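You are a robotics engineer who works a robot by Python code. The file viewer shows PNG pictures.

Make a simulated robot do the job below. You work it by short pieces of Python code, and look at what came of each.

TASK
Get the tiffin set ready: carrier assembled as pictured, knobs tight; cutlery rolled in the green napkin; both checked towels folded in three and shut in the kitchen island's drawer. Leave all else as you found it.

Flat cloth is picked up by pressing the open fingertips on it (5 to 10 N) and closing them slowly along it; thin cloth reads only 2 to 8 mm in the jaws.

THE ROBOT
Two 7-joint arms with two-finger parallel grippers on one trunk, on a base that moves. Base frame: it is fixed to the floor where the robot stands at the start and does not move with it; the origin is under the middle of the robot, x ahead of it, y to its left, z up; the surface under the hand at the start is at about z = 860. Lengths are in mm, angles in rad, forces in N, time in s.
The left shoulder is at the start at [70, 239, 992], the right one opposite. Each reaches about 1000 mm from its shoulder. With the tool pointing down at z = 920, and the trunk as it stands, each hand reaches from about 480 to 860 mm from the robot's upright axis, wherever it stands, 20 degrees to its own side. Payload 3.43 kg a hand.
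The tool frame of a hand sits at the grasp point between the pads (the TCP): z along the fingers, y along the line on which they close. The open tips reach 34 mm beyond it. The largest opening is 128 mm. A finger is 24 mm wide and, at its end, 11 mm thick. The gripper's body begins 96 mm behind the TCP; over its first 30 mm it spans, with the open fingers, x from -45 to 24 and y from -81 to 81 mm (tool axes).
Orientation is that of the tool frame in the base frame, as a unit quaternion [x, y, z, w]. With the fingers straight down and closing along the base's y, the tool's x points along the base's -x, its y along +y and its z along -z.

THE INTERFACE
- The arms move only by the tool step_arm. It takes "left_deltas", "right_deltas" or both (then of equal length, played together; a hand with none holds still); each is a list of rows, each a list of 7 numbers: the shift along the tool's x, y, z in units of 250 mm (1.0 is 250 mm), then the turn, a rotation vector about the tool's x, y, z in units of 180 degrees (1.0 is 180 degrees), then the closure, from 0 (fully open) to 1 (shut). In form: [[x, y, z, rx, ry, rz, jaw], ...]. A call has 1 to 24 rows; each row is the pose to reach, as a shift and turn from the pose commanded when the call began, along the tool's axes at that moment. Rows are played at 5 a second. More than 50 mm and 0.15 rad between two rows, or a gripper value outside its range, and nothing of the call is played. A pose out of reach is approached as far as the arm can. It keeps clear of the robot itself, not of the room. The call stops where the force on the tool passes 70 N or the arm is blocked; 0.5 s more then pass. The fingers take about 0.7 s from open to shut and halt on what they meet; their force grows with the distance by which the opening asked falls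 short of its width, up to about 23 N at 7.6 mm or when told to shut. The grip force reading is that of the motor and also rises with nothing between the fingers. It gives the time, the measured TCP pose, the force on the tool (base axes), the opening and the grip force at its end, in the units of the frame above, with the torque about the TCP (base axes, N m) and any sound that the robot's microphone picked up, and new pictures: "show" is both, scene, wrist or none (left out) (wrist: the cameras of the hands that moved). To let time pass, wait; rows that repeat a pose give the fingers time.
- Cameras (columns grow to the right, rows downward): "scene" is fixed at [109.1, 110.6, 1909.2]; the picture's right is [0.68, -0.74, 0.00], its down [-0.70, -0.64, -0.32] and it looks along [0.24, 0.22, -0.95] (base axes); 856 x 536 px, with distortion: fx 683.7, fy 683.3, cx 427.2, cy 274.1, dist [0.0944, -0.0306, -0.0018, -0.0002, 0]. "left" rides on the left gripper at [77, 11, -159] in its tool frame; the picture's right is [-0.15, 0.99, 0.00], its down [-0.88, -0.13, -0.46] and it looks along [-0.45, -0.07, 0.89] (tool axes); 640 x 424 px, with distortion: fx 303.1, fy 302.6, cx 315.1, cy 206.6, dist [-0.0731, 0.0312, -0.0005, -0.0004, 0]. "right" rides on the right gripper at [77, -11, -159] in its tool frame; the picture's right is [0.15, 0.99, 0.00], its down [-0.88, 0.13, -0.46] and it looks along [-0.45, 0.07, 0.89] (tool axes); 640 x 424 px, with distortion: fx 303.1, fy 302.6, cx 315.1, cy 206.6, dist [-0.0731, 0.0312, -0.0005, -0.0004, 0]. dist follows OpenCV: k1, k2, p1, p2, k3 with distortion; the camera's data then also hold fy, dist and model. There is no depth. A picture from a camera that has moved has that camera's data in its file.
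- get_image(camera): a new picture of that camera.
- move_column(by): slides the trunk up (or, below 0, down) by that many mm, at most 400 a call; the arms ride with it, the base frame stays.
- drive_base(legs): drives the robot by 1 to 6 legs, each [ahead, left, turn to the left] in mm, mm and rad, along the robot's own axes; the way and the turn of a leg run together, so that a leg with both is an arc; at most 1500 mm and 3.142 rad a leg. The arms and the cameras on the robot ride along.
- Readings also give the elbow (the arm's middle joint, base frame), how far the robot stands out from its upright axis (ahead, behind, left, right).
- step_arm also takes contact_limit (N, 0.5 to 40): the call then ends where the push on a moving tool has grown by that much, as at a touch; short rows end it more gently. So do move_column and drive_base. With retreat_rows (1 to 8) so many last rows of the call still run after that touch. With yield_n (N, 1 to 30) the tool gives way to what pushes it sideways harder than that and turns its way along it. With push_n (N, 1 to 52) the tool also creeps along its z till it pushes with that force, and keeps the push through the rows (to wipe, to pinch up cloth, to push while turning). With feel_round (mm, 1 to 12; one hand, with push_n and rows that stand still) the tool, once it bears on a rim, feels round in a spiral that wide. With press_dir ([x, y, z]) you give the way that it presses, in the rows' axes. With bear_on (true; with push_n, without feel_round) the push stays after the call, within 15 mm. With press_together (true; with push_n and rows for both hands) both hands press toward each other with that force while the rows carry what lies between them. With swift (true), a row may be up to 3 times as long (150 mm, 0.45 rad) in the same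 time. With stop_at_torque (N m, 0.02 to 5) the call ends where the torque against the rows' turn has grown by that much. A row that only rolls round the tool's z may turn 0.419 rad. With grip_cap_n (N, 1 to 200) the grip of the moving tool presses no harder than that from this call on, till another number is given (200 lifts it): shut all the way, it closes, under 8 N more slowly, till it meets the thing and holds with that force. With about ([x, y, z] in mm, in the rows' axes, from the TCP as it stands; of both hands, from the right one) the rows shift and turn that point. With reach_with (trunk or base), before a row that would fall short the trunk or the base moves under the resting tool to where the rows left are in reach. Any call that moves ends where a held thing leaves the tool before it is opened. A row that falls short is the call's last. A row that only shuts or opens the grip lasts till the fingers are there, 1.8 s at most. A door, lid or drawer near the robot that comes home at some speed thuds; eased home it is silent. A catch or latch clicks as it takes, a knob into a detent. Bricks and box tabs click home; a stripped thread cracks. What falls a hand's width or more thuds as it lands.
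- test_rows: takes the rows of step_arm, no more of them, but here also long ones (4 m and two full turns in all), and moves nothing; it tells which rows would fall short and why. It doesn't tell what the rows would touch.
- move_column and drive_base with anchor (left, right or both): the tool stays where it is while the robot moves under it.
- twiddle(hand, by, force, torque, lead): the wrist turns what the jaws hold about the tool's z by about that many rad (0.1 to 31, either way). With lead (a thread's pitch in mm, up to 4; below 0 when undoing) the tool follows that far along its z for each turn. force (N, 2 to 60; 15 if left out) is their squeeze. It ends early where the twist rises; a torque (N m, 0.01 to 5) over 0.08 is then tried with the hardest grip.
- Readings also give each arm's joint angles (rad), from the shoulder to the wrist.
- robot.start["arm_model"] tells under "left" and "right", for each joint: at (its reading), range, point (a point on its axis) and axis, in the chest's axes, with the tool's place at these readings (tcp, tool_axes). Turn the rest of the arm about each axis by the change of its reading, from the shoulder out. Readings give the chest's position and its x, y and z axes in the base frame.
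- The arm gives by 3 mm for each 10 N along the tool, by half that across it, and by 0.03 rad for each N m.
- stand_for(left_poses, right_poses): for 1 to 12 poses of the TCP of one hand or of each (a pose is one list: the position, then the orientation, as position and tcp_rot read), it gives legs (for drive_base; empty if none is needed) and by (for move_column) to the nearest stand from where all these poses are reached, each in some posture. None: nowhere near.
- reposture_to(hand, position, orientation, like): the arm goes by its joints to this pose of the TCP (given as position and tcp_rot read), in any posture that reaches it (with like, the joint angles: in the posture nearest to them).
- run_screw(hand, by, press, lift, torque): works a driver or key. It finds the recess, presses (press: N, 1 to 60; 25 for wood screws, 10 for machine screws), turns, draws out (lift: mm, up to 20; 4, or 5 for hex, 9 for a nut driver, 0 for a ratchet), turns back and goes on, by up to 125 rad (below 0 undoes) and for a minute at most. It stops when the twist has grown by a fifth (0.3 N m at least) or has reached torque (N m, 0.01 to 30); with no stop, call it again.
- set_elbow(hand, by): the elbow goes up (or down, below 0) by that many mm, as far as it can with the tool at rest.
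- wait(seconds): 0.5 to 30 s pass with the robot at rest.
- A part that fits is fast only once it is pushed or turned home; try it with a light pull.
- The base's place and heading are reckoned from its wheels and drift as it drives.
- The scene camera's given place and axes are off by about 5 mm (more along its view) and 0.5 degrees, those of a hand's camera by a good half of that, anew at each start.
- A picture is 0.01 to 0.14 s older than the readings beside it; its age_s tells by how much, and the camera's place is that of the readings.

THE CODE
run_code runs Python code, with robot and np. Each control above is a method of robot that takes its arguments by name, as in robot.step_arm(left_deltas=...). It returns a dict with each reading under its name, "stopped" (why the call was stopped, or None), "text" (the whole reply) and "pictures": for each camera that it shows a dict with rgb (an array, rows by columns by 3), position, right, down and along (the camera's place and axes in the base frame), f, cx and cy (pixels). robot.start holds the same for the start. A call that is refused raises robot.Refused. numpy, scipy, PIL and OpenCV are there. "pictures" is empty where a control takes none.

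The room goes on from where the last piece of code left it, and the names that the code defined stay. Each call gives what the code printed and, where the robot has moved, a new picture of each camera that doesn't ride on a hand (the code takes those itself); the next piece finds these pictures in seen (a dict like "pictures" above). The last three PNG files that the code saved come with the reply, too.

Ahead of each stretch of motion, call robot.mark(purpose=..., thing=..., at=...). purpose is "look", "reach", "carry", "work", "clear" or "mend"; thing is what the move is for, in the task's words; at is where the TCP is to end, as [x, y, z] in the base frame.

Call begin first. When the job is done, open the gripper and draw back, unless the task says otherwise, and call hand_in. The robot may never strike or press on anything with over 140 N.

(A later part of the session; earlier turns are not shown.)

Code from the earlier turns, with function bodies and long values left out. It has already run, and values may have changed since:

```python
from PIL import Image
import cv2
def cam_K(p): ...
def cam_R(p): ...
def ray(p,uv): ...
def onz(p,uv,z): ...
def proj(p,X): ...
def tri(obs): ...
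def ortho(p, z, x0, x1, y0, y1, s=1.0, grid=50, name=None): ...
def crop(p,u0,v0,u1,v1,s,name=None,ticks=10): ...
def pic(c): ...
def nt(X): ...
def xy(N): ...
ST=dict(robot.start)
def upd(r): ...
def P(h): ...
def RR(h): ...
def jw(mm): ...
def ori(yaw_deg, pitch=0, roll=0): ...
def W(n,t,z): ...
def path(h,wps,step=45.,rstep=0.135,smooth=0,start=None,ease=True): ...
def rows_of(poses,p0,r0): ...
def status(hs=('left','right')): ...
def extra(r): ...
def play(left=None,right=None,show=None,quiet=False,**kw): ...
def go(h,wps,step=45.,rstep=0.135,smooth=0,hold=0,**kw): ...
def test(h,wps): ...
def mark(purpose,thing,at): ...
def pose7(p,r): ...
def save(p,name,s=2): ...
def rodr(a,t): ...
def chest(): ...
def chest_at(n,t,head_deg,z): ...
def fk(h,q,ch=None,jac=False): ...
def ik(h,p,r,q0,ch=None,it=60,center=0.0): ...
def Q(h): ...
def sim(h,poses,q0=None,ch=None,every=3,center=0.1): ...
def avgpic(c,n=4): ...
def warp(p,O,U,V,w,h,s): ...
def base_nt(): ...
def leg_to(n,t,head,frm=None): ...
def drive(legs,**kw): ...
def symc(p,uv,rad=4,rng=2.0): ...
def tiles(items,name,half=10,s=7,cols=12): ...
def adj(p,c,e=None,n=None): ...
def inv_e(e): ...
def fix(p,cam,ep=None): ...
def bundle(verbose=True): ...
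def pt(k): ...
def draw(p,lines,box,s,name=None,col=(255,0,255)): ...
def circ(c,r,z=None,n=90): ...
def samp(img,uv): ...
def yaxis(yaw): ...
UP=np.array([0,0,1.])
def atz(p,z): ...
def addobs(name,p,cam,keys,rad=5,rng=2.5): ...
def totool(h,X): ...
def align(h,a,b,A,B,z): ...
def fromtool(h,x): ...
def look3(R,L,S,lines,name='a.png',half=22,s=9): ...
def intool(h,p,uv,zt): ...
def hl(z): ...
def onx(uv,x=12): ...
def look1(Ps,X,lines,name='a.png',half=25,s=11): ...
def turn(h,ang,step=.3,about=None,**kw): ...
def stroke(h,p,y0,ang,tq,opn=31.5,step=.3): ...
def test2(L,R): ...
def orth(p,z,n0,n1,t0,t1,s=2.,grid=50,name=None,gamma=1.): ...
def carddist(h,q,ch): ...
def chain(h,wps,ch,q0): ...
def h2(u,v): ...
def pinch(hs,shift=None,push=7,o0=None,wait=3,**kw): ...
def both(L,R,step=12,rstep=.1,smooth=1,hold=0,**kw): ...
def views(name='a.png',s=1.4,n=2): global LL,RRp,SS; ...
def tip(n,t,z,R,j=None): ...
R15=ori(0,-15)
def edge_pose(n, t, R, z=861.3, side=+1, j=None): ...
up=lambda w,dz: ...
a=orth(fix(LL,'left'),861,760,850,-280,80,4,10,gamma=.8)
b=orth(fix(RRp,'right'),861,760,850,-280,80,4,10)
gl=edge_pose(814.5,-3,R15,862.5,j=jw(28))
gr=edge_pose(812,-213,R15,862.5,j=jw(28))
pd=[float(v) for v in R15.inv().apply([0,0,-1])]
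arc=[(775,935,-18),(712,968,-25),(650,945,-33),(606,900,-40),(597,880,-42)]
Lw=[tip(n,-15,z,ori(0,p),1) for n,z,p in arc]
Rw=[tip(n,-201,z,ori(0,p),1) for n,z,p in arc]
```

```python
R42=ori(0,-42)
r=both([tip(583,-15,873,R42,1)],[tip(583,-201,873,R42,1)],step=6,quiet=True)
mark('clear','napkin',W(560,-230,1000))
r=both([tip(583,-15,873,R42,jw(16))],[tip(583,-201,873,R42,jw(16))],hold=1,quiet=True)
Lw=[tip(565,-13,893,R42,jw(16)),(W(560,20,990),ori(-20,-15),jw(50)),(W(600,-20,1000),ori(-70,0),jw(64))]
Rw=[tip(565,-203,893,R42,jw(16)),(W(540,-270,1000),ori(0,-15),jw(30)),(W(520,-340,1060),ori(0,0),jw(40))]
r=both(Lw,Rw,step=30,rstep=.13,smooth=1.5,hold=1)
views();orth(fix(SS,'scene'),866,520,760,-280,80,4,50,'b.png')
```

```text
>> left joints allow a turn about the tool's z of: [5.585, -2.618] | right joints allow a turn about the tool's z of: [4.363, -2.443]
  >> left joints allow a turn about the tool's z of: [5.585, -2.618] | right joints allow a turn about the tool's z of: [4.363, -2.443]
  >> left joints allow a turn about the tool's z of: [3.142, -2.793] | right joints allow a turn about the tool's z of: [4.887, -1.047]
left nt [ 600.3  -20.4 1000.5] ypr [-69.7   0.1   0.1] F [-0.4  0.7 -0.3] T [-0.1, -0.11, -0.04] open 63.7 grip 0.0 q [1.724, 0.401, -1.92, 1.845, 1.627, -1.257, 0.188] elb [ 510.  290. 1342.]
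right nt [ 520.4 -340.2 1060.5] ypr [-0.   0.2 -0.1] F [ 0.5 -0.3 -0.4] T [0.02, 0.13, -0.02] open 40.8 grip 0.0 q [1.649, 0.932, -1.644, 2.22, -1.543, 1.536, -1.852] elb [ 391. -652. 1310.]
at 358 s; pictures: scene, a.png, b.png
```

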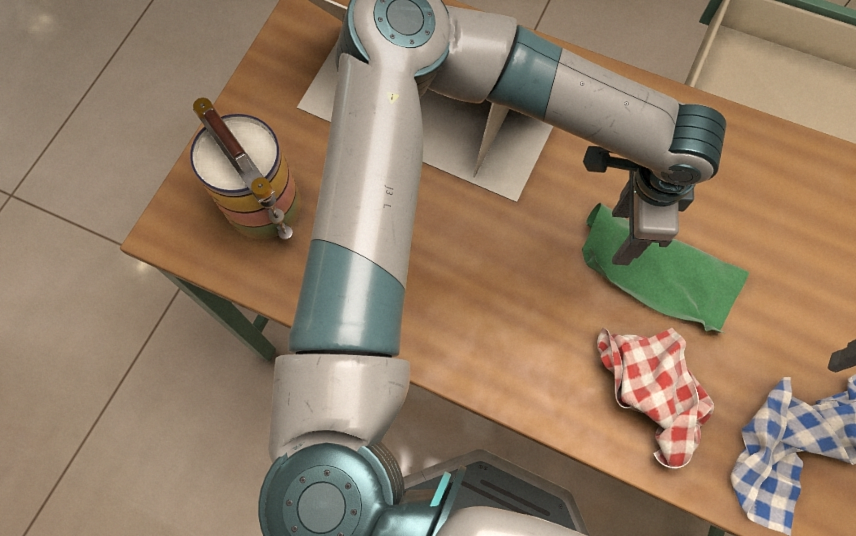

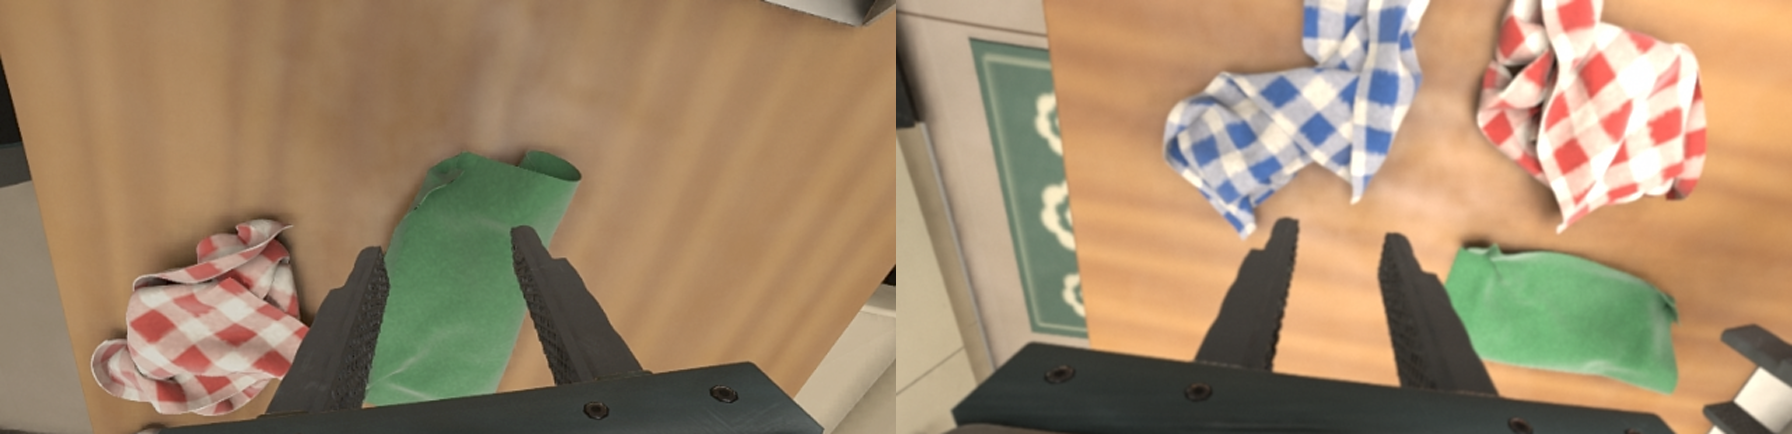

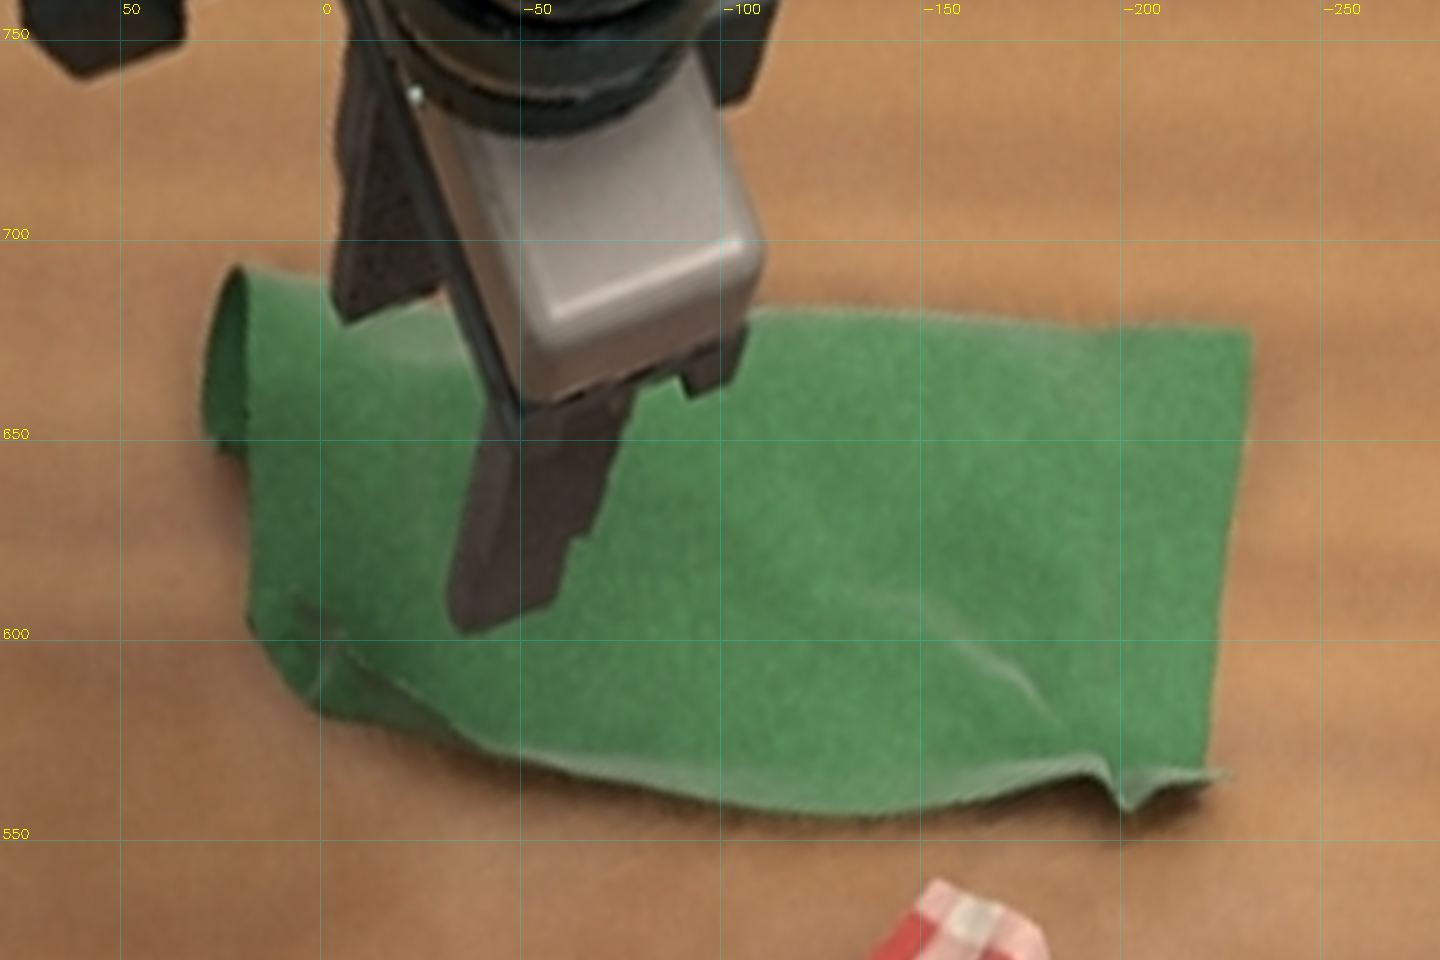

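```python
g=W(654,-92,897)
mark('reach','napkin roll',g)
r=go('left',[(atz(g,945),ori(-90),jw(66))],step=25,smooth=1,hold=1)
views();orth(fix(LL,'left'),868,540,720,-240,60,4,20,'b.png',gamma=.7)
```

```text
>> left joints allow a turn about the tool's z of: [2.618, -3.316]
left nt [654.1 -92.5 944.1] ypr [-90.1   0.2   0.1] F [-0.3  0.5 -0.3] T [-0.06, -0.08, -0.02] open 66.6 grip 0.1 q [1.613, 0.199, -1.923, 1.524, 1.623, -1.23, -0.267] elb [ 533.  206. 1294.]
at 360 s; pictures: scene, a.png, b.png
```

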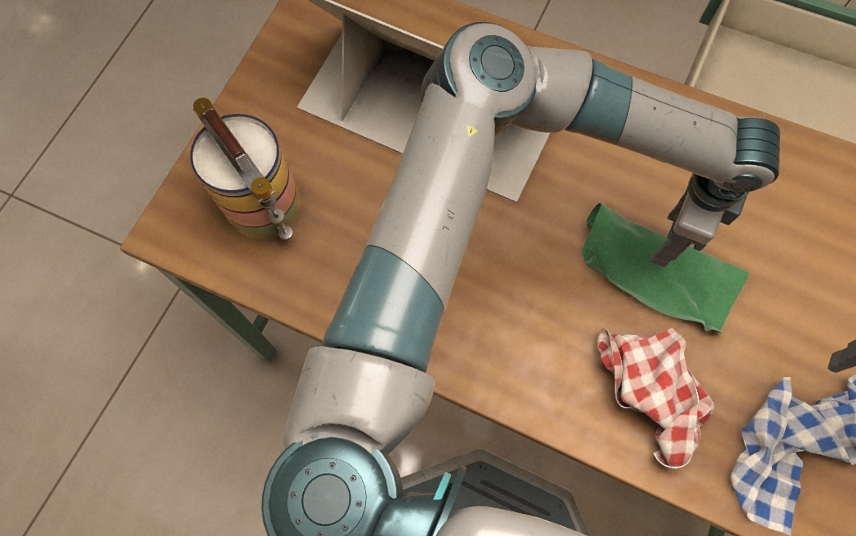

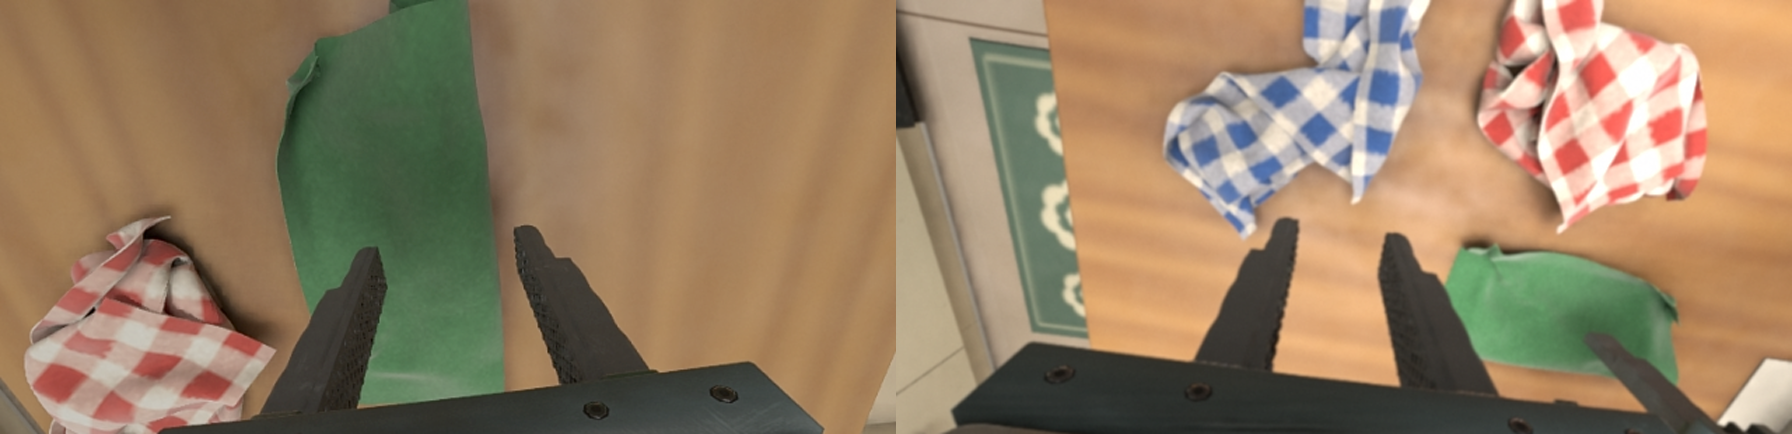

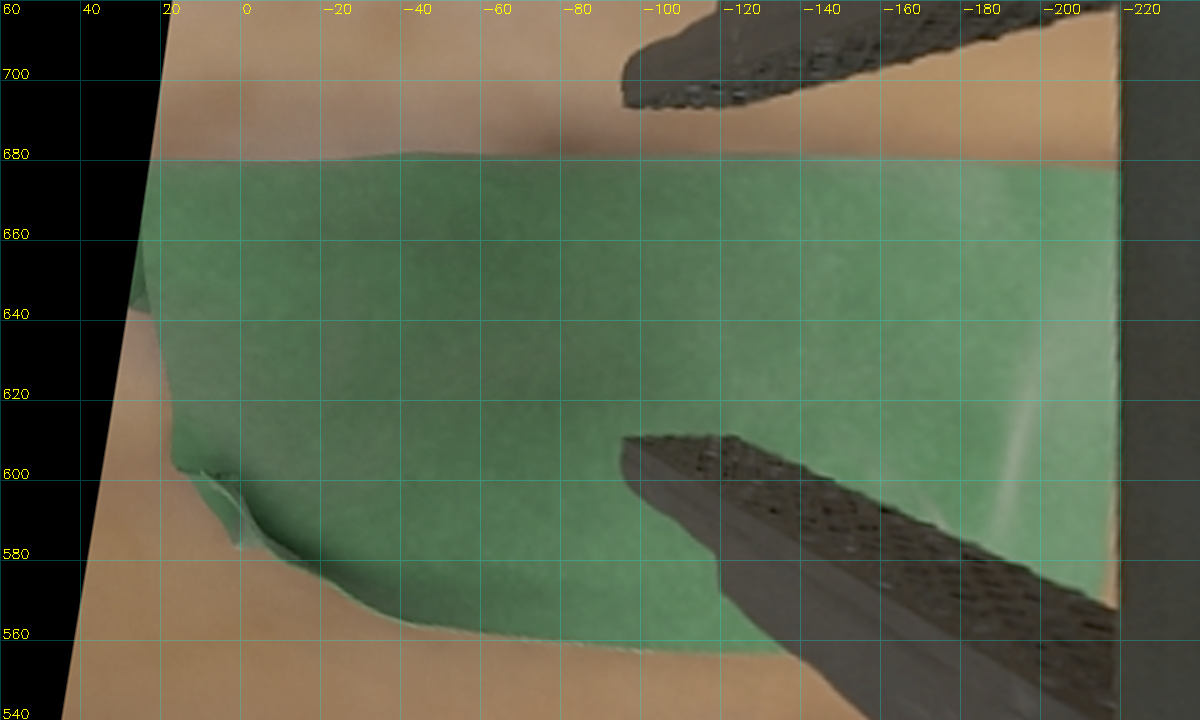

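```python
import time, datetime
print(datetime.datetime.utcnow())
status()
views('v1')
import inspect
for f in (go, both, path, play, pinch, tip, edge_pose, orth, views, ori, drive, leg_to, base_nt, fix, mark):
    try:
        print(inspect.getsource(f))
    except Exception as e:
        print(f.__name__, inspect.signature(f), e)
```

```text
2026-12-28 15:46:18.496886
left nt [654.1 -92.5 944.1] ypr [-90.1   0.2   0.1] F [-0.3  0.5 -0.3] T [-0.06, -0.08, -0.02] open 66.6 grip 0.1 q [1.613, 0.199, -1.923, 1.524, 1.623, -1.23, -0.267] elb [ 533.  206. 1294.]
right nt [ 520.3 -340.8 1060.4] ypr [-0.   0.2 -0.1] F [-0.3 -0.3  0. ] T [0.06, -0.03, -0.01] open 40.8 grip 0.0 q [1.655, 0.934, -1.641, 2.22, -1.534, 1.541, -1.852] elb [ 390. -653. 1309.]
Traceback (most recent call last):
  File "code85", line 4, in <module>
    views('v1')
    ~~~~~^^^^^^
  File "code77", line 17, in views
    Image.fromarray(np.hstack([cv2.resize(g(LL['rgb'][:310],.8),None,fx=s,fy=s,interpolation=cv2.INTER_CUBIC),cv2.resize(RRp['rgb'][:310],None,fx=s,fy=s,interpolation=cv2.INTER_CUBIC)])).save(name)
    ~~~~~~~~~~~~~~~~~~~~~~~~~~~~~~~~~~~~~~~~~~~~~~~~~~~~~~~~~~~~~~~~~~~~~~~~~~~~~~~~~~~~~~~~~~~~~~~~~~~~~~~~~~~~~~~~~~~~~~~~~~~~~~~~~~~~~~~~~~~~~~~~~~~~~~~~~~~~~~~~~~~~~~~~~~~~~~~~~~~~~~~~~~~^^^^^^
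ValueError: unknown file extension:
at 360 s; pictures: none, as the robot has not moved
```

```python
import time
views('v1.png')
```

```text
at 360 s; pictures: v1.png
```

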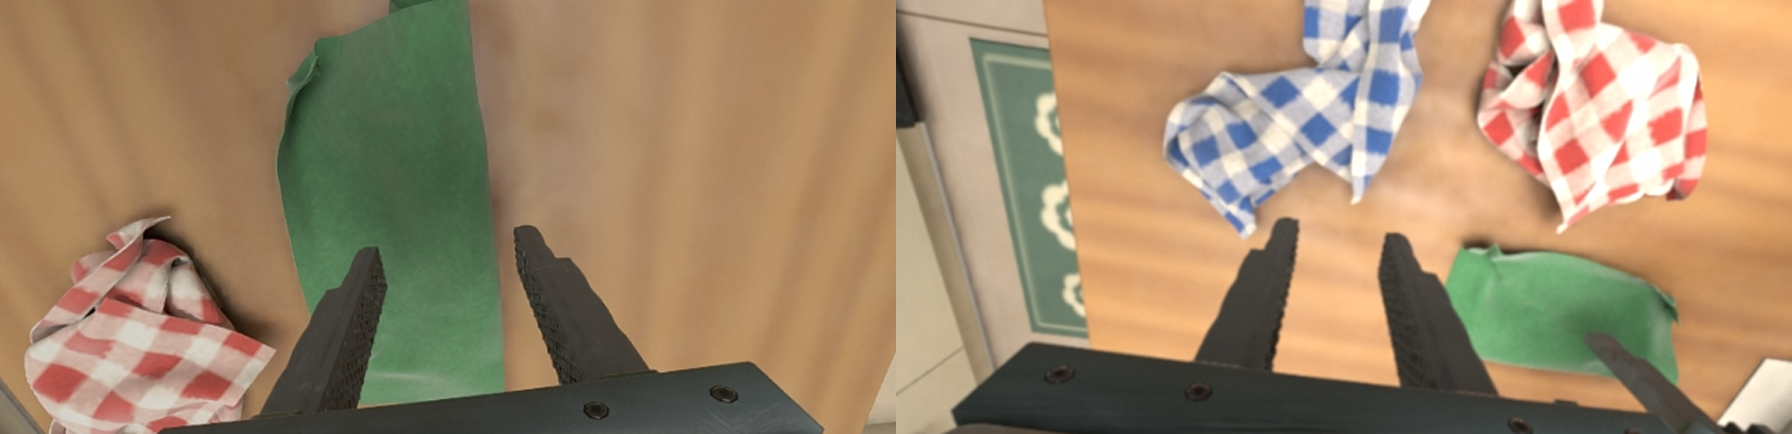

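```python
a=orth(fix(SS,'scene'),862,480,900,-330,130,s=2)
b=orth(fix(LL,'left'),862,480,900,-330,130,s=2,gamma=.8)
Image.fromarray(np.hstack([a,b])).save('m1.png')
Image.fromarray(cv2.resize(SS['rgb'],None,fx=2,fy=2,interpolation=cv2.INTER_CUBIC)).save('m2.png')
print(ST['stands out'])
```

```text
[680.0, 300.0, 370.0, 640.0]
at 360 s; pictures: m1.png, m2.png
```

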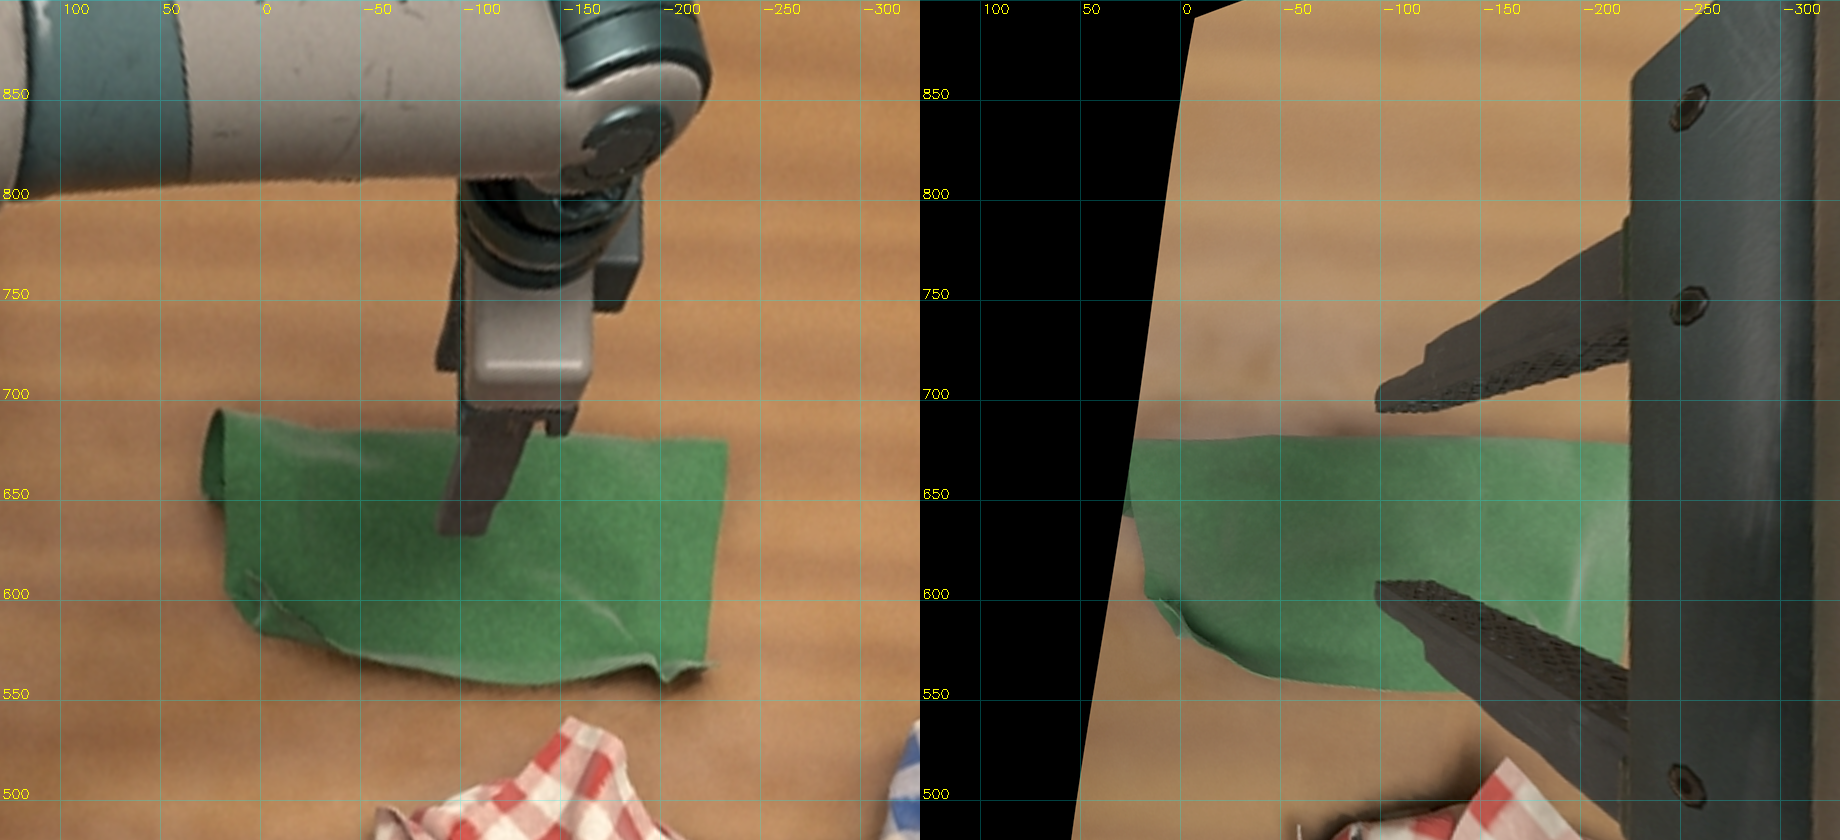

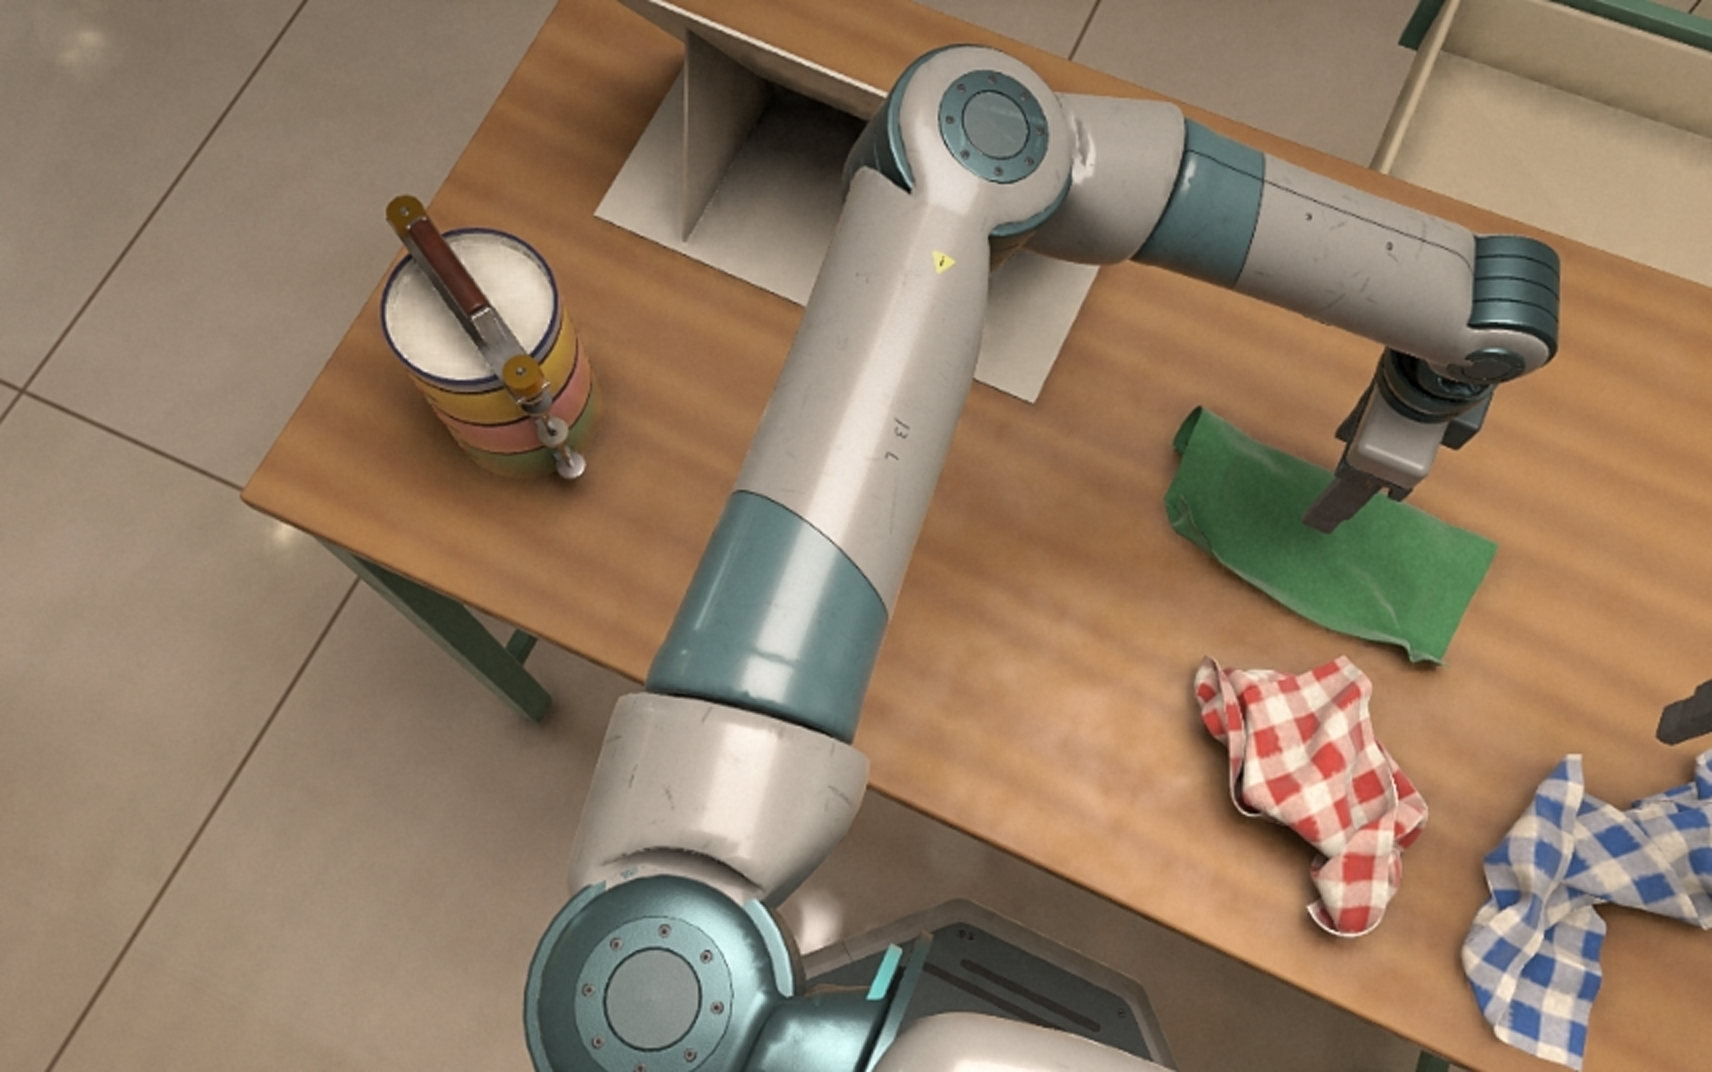

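```python
R=ori(-90)
mark('reach','cutlery in the green napkin',W(655,-92,897))
go('left',[(W(655,-92,897.3),R,None)],step=16,hold=1)
go('left',[(W(657,-92,897.0),R,jw(40)),(W(658,-92,897.0),R,jw(20))],step=1.0)
go('left',[(W(658,-92,897.0),R,1.)],hold=2)
views('v1.png')
```

```text
>> left joints allow a turn about the tool's z of: [2.618, -3.316]
left nt [654.6 -92.  897.4] ypr [-90.1   0.2   0.1] F [-0.4  0.2  0.2] T [-0.03, -0.07, -0.01] open 66.6 grip 0.1 q [1.538, 0.185, -1.944, 1.478, 1.566, -1.19, -0.274] elb [ 532.  200. 1262.]
  >> left joints allow a turn about the tool's z of: [2.618, -3.316]
left nt [658.5 -91.6 897.4] ypr [-90.2  -0.1  -0.2] F [-0.1  0.7 -0.4] T [-0.13, -0.03, -0.04] open 17.9 grip 1.0 q [1.541, 0.183, -1.951, 1.461, 1.585, -1.18, -0.297] elb [ 533.  200. 1263.]
  >> left joints allow a turn about the tool's z of: [2.618, -3.316]
left nt [658.3 -92.1 898.1] ypr [-89.6  -0.2  -0.3] F [-0.   0.9  2.1] T [-0.15, -0.02, -0.03] open 9.0 grip 22.4 q [1.543, 0.182, -1.951, 1.461, 1.588, -1.182, -0.29] elb [ 533.  199. 1263.]
at 363 s; pictures: scene, v1.png
```

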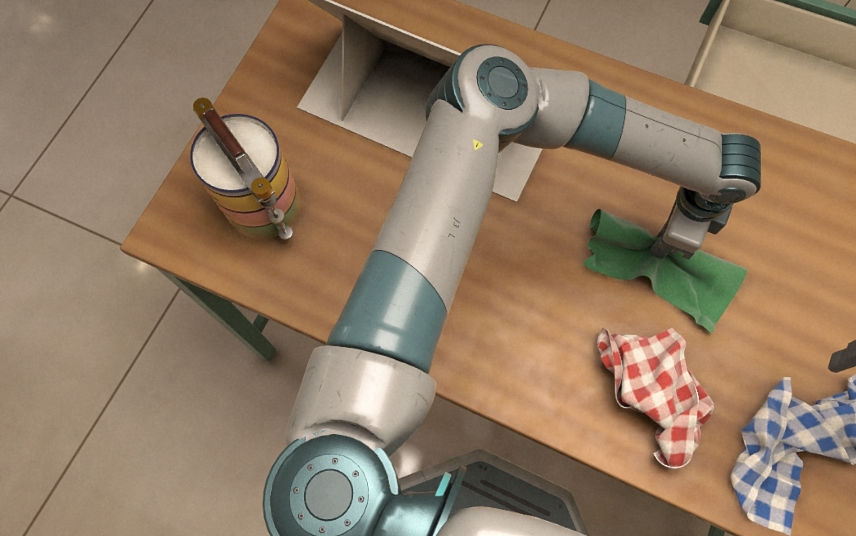

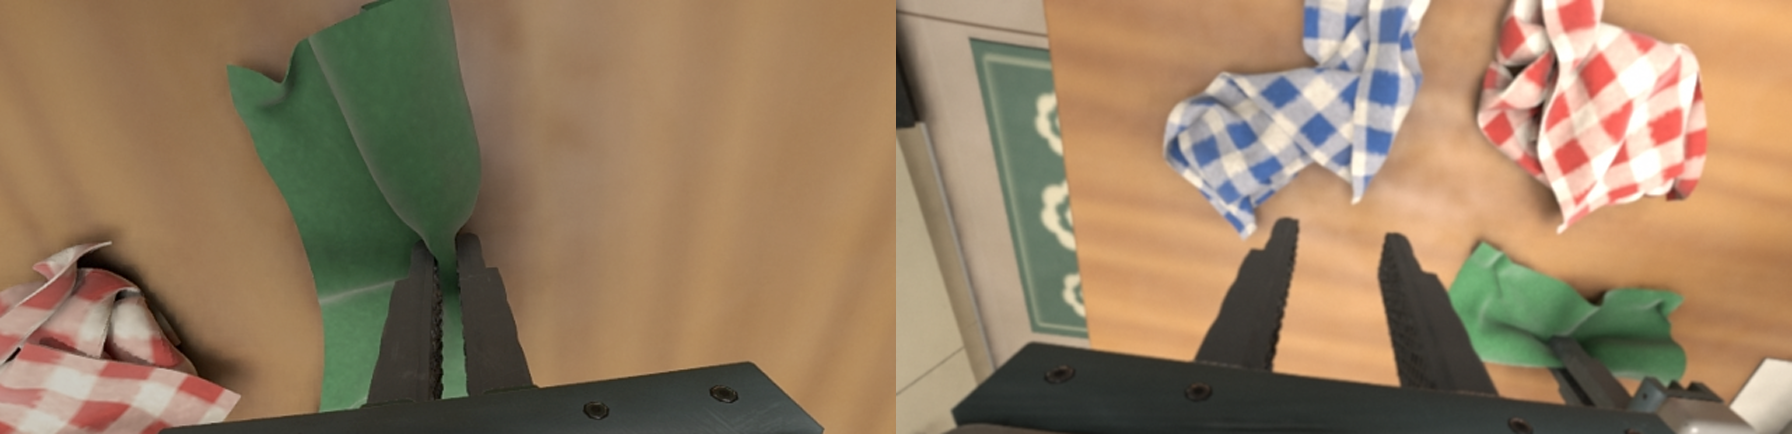

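```python
a=orth(fix(SS,'scene'),862,480,900,-330,130,s=2)
mark('work','roll the cutlery in the green napkin',W(790,-92,975))
R=ori(-90)
go('left',[(W(655,-92,925),R,1.),(W(665,-92,985),R,1.),(W(790,-92,985),R,1.)],step=22,smooth=1,hold=2)
views('v1.png')
b=orth(fix(SS,'scene'),900,560,980,-330,130,s=2)
Image.fromarray(np.hstack([a,b])).save('m1.png')
```

```text
>> left joints allow a turn about the tool's z of: [2.094, -3.84]
left nt [789.4 -92.5 984.1] ypr [-90.2   0.1   0.2] F [-0.5  0.8 -0.8] T [-0.12, -0.14, -0.03] open 8.8 grip 22.9 q [1.593, 0.026, -1.857, 0.885, 1.765, -1.361, -0.742] elb [ 536.  132. 1286.]
at 367 s; pictures: scene, v1.png, m1.png
```

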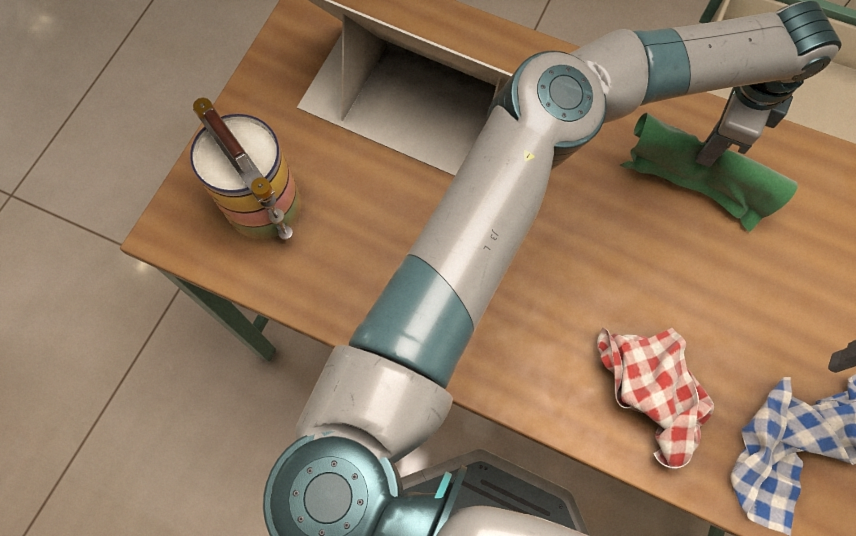

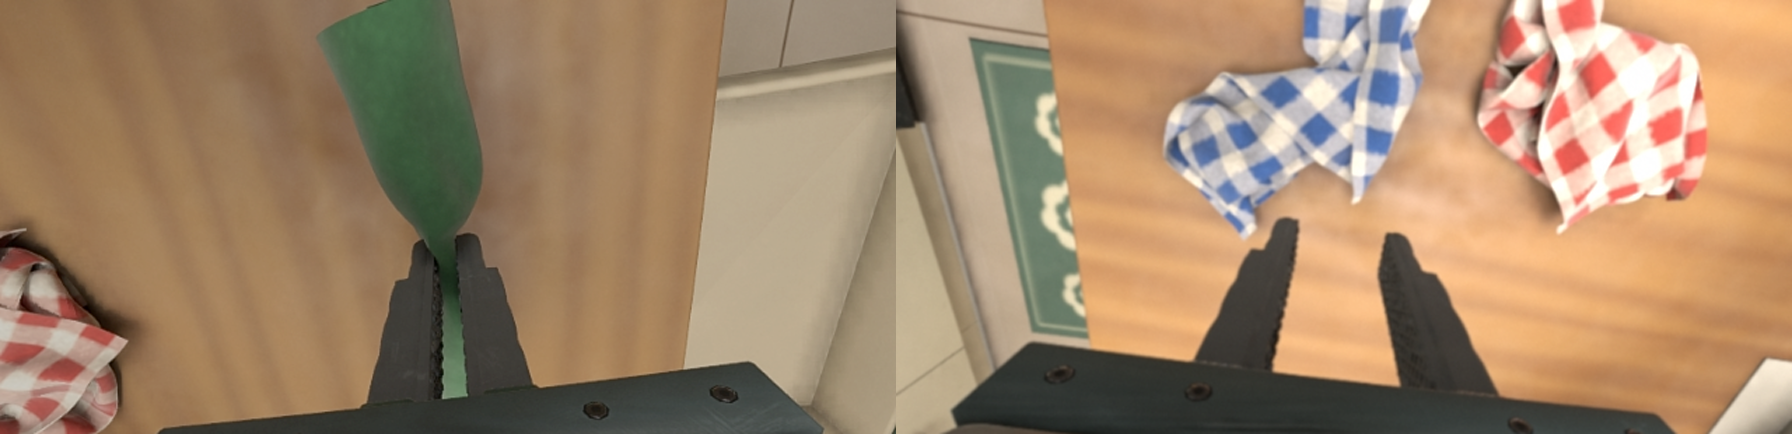

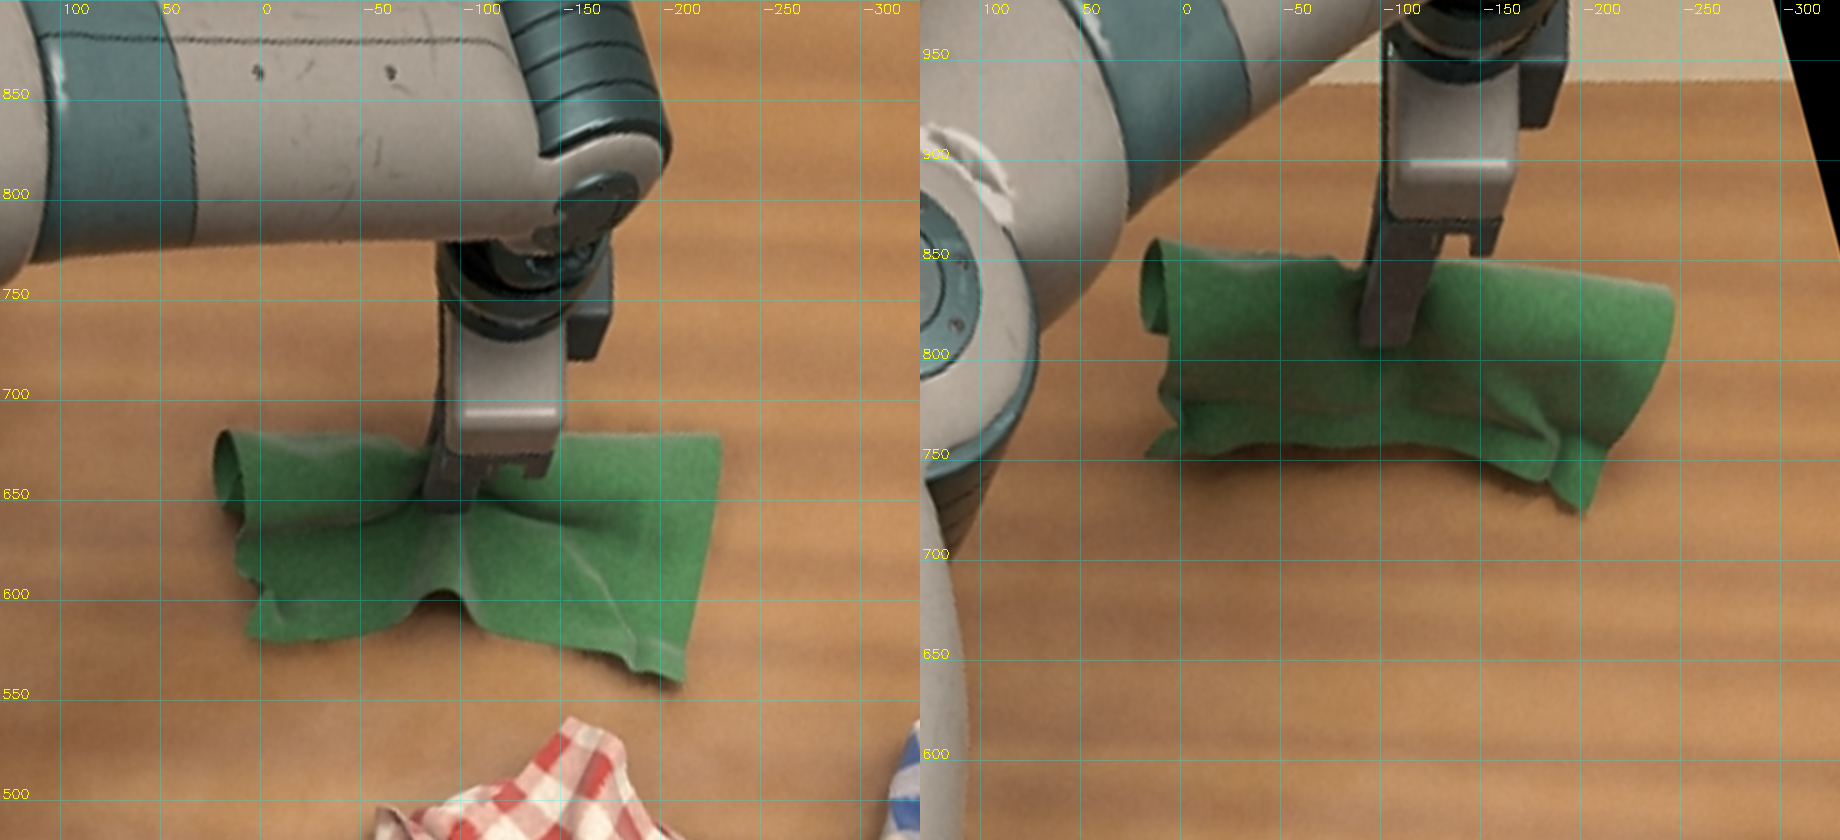

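```python
S4=avgpic('scene',6);L4=avgpic('left',4)
im=S4['rgb'][90:260,600:820]
Image.fromarray(cv2.resize((255*(im/255.)**.7).astype(np.uint8),None,fx=6,fy=6,interpolation=cv2.INTER_CUBIC)).save('m1.png')
Image.fromarray(cv2.resize((255*(L4['rgb']/255.)**.7).astype(np.uint8),None,fx=2,fy=2,interpolation=cv2.INTER_CUBIC)).save('m2.png')
F=fix(S4,'scene');print(nt(F['position']))
for uv in [(622,166),(660,178),(700,193),(740,220),(748,232)]:
    print(uv,[nt(onz(F,uv,z)).round() for z in (865,880,895,910)])
```

```text
[ 139.12070302   70.0995284  1910.63820318]
(622, 166) [array([772.,  11., 865.]), array([763.,  12., 880.]), array([754.,  13., 895.]), array([745.,  14., 910.])]
(660, 178) [array([777., -53., 865.]), array([768., -52., 880.]), array([759., -50., 895.]), array([750., -48., 910.])]
(700, 193) [array([ 778., -121.,  865.]), array([ 769., -119.,  880.]), array([ 760., -116.,  895.]), array([ 750., -113.,  910.])]
(740, 220) [array([ 758., -194.,  865.]), array([ 749., -190.,  880.]), array([ 740., -187.,  895.]), array([ 731., -183.,  910.])]
(748, 232) [array([ 743., -212.,  865.]), array([ 734., -208.,  880.]), array([ 726., -204.,  895.]), array([ 717., -200.,  910.])]
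at 367 s; pictures: m1.png, m2.png
```

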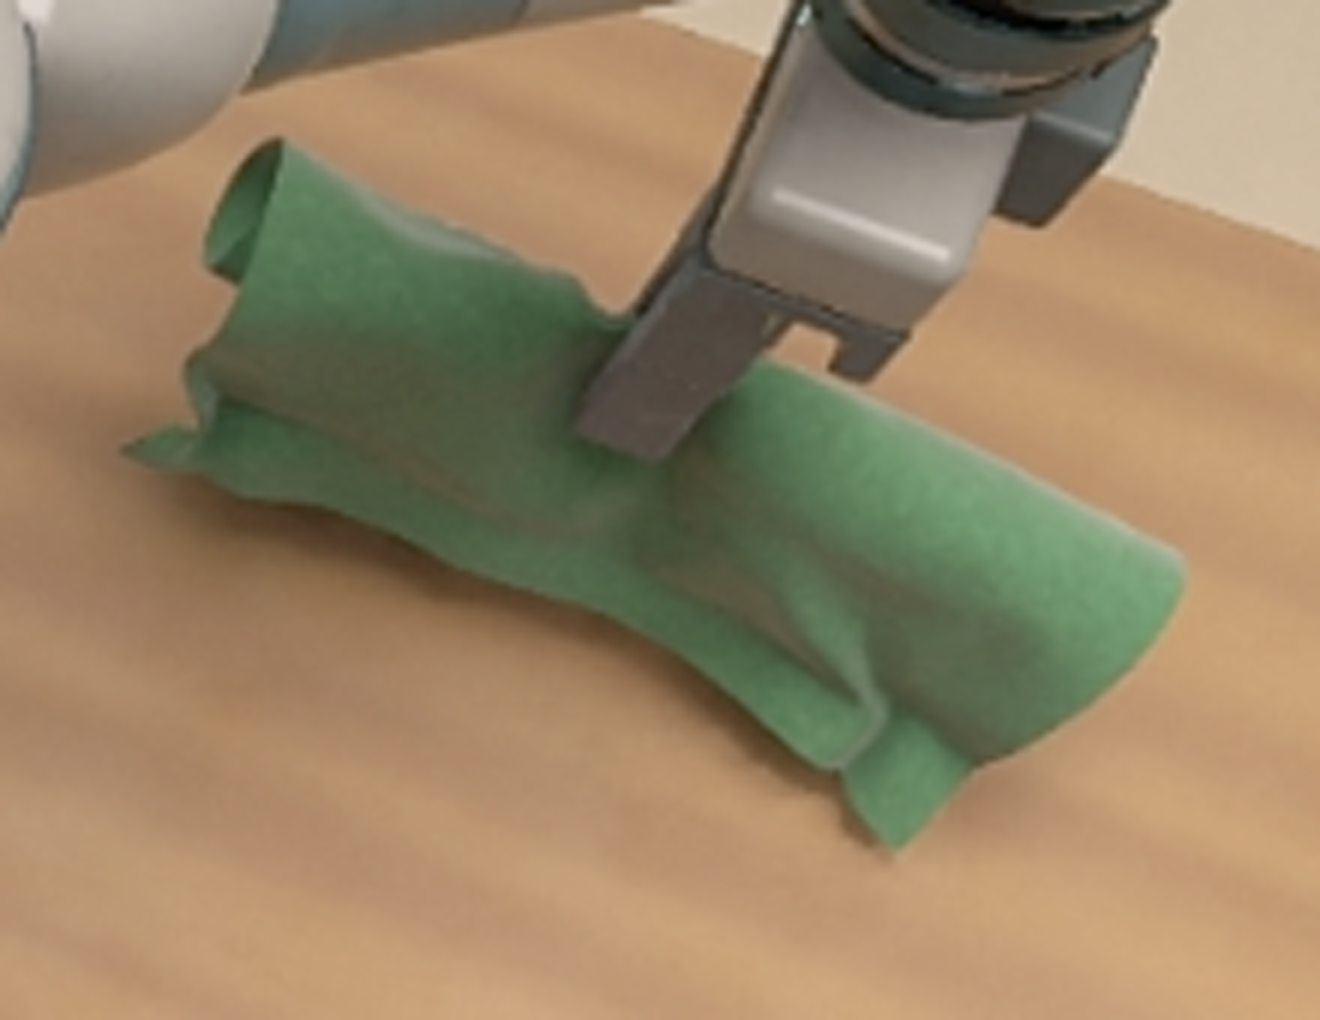

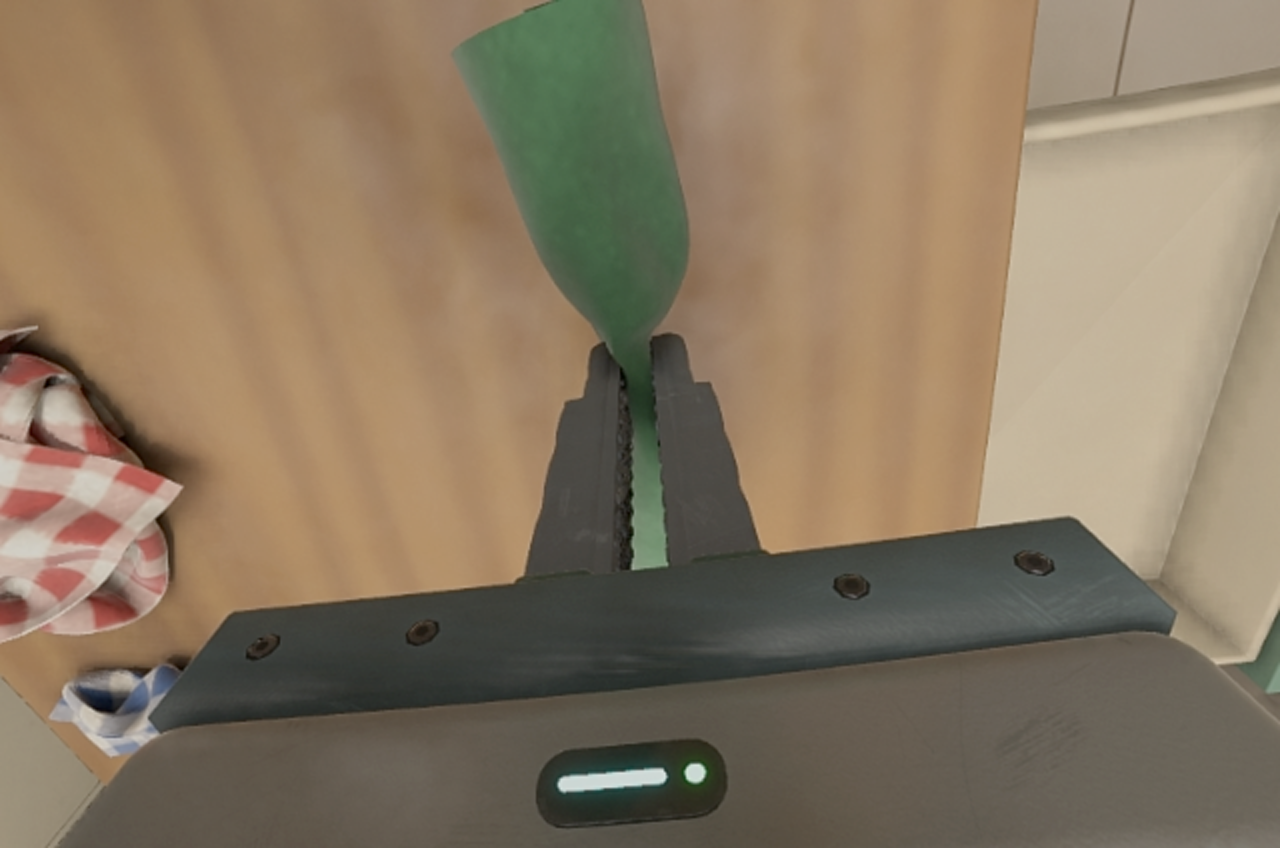

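```python
R=ori(-90)
wps=[(W(720,-85,1020),R),(W(550,-20,1020),R),(W(545,245,1005),R),(W(440,245,898),R),(W(440,245,1000),R)]
q=chain('left',wps,chest(),Q('left'))
test('left',wps)
```

```text
left [ 720.  -85. 1020.] [ 1.6   0.19 -1.7   1.29  1.64 -1.45 -0.48] err 0.0 marg 0.56 card 194.0
left [ 550.  -20. 1020.] [ 1.62  0.47 -1.72  2.01  1.56 -1.43 -0.04] err 0.0 marg 0.5 card 214.0
left [ 545.  245. 1005.] [ 1.54  1.08 -1.66  2.08  1.5  -1.47 -0.57] err 0.0 marg 0.43 card 145.0
left [440. 245. 898.] [ 1.18  1.19 -1.62  2.31  1.18 -1.37 -0.41] err 0.0 marg 0.2 card 249.0
left [ 440.  245. 1000.] [ 1.36  1.23 -1.5   2.4   1.43 -1.53 -0.41] err 0.0 marg 0.11 card 250.0
every row is in reach
at 367 s; pictures: scene
```

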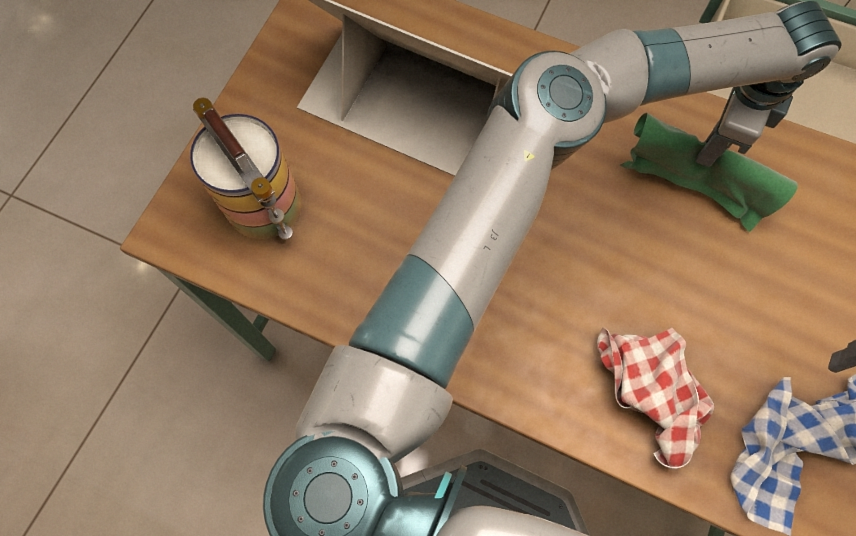

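```python
R=ori(-90)
mark('carry','cutlery rolled in the green napkin',W(450,235,898))
go('left',[(W(720,-85,1020),R,1.),(W(555,-10,1020),R,1.),(W(550,235,1003),R,1.)],step=36,smooth=2)
go('left',[(W(515,235,958),R,1.),(W(480,235,925),R,1.),(W(455,235,906),R,1.)],step=13,smooth=1,hold=1)
views('v1.png')
a=orth(fix(SS,'scene'),870,330,640,60,420,s=2.5)
b=orth(fix(LL,'left'),870,330,640,60,420,s=2.5,gamma=.8)
Image.fromarray(np.hstack([a,b])).save('m1.png')
```

```text
>> left joints allow a turn about the tool's z of: [2.443, -3.491]
left nt [ 549.   234.8 1002.7] ypr [-90.2   0.    0. ] F [-0.2 -0.4 -1.1] T [0.05, -0.04, -0.04] open 8.8 grip 23.2 q [1.813, 1.012, -2.023, 2.089, 1.559, -1.292, -0.527] elb [ 354.  499. 1333.]
  >> left joints allow a turn about the tool's z of: [2.793, -3.316]
left nt [454.7 234.9 905.7] ypr [-89.6  -0.2  -0. ] F [-0.3 -0.1 -0.7] T [0.02, -0.06, -0.02] open 8.8 grip 23.0 q [1.62, 1.093, -2.124, 2.297, 1.23, -1.18, -0.302] elb [ 328.  518. 1281.]
at 375 s; pictures: scene, v1.png, m1.png
```

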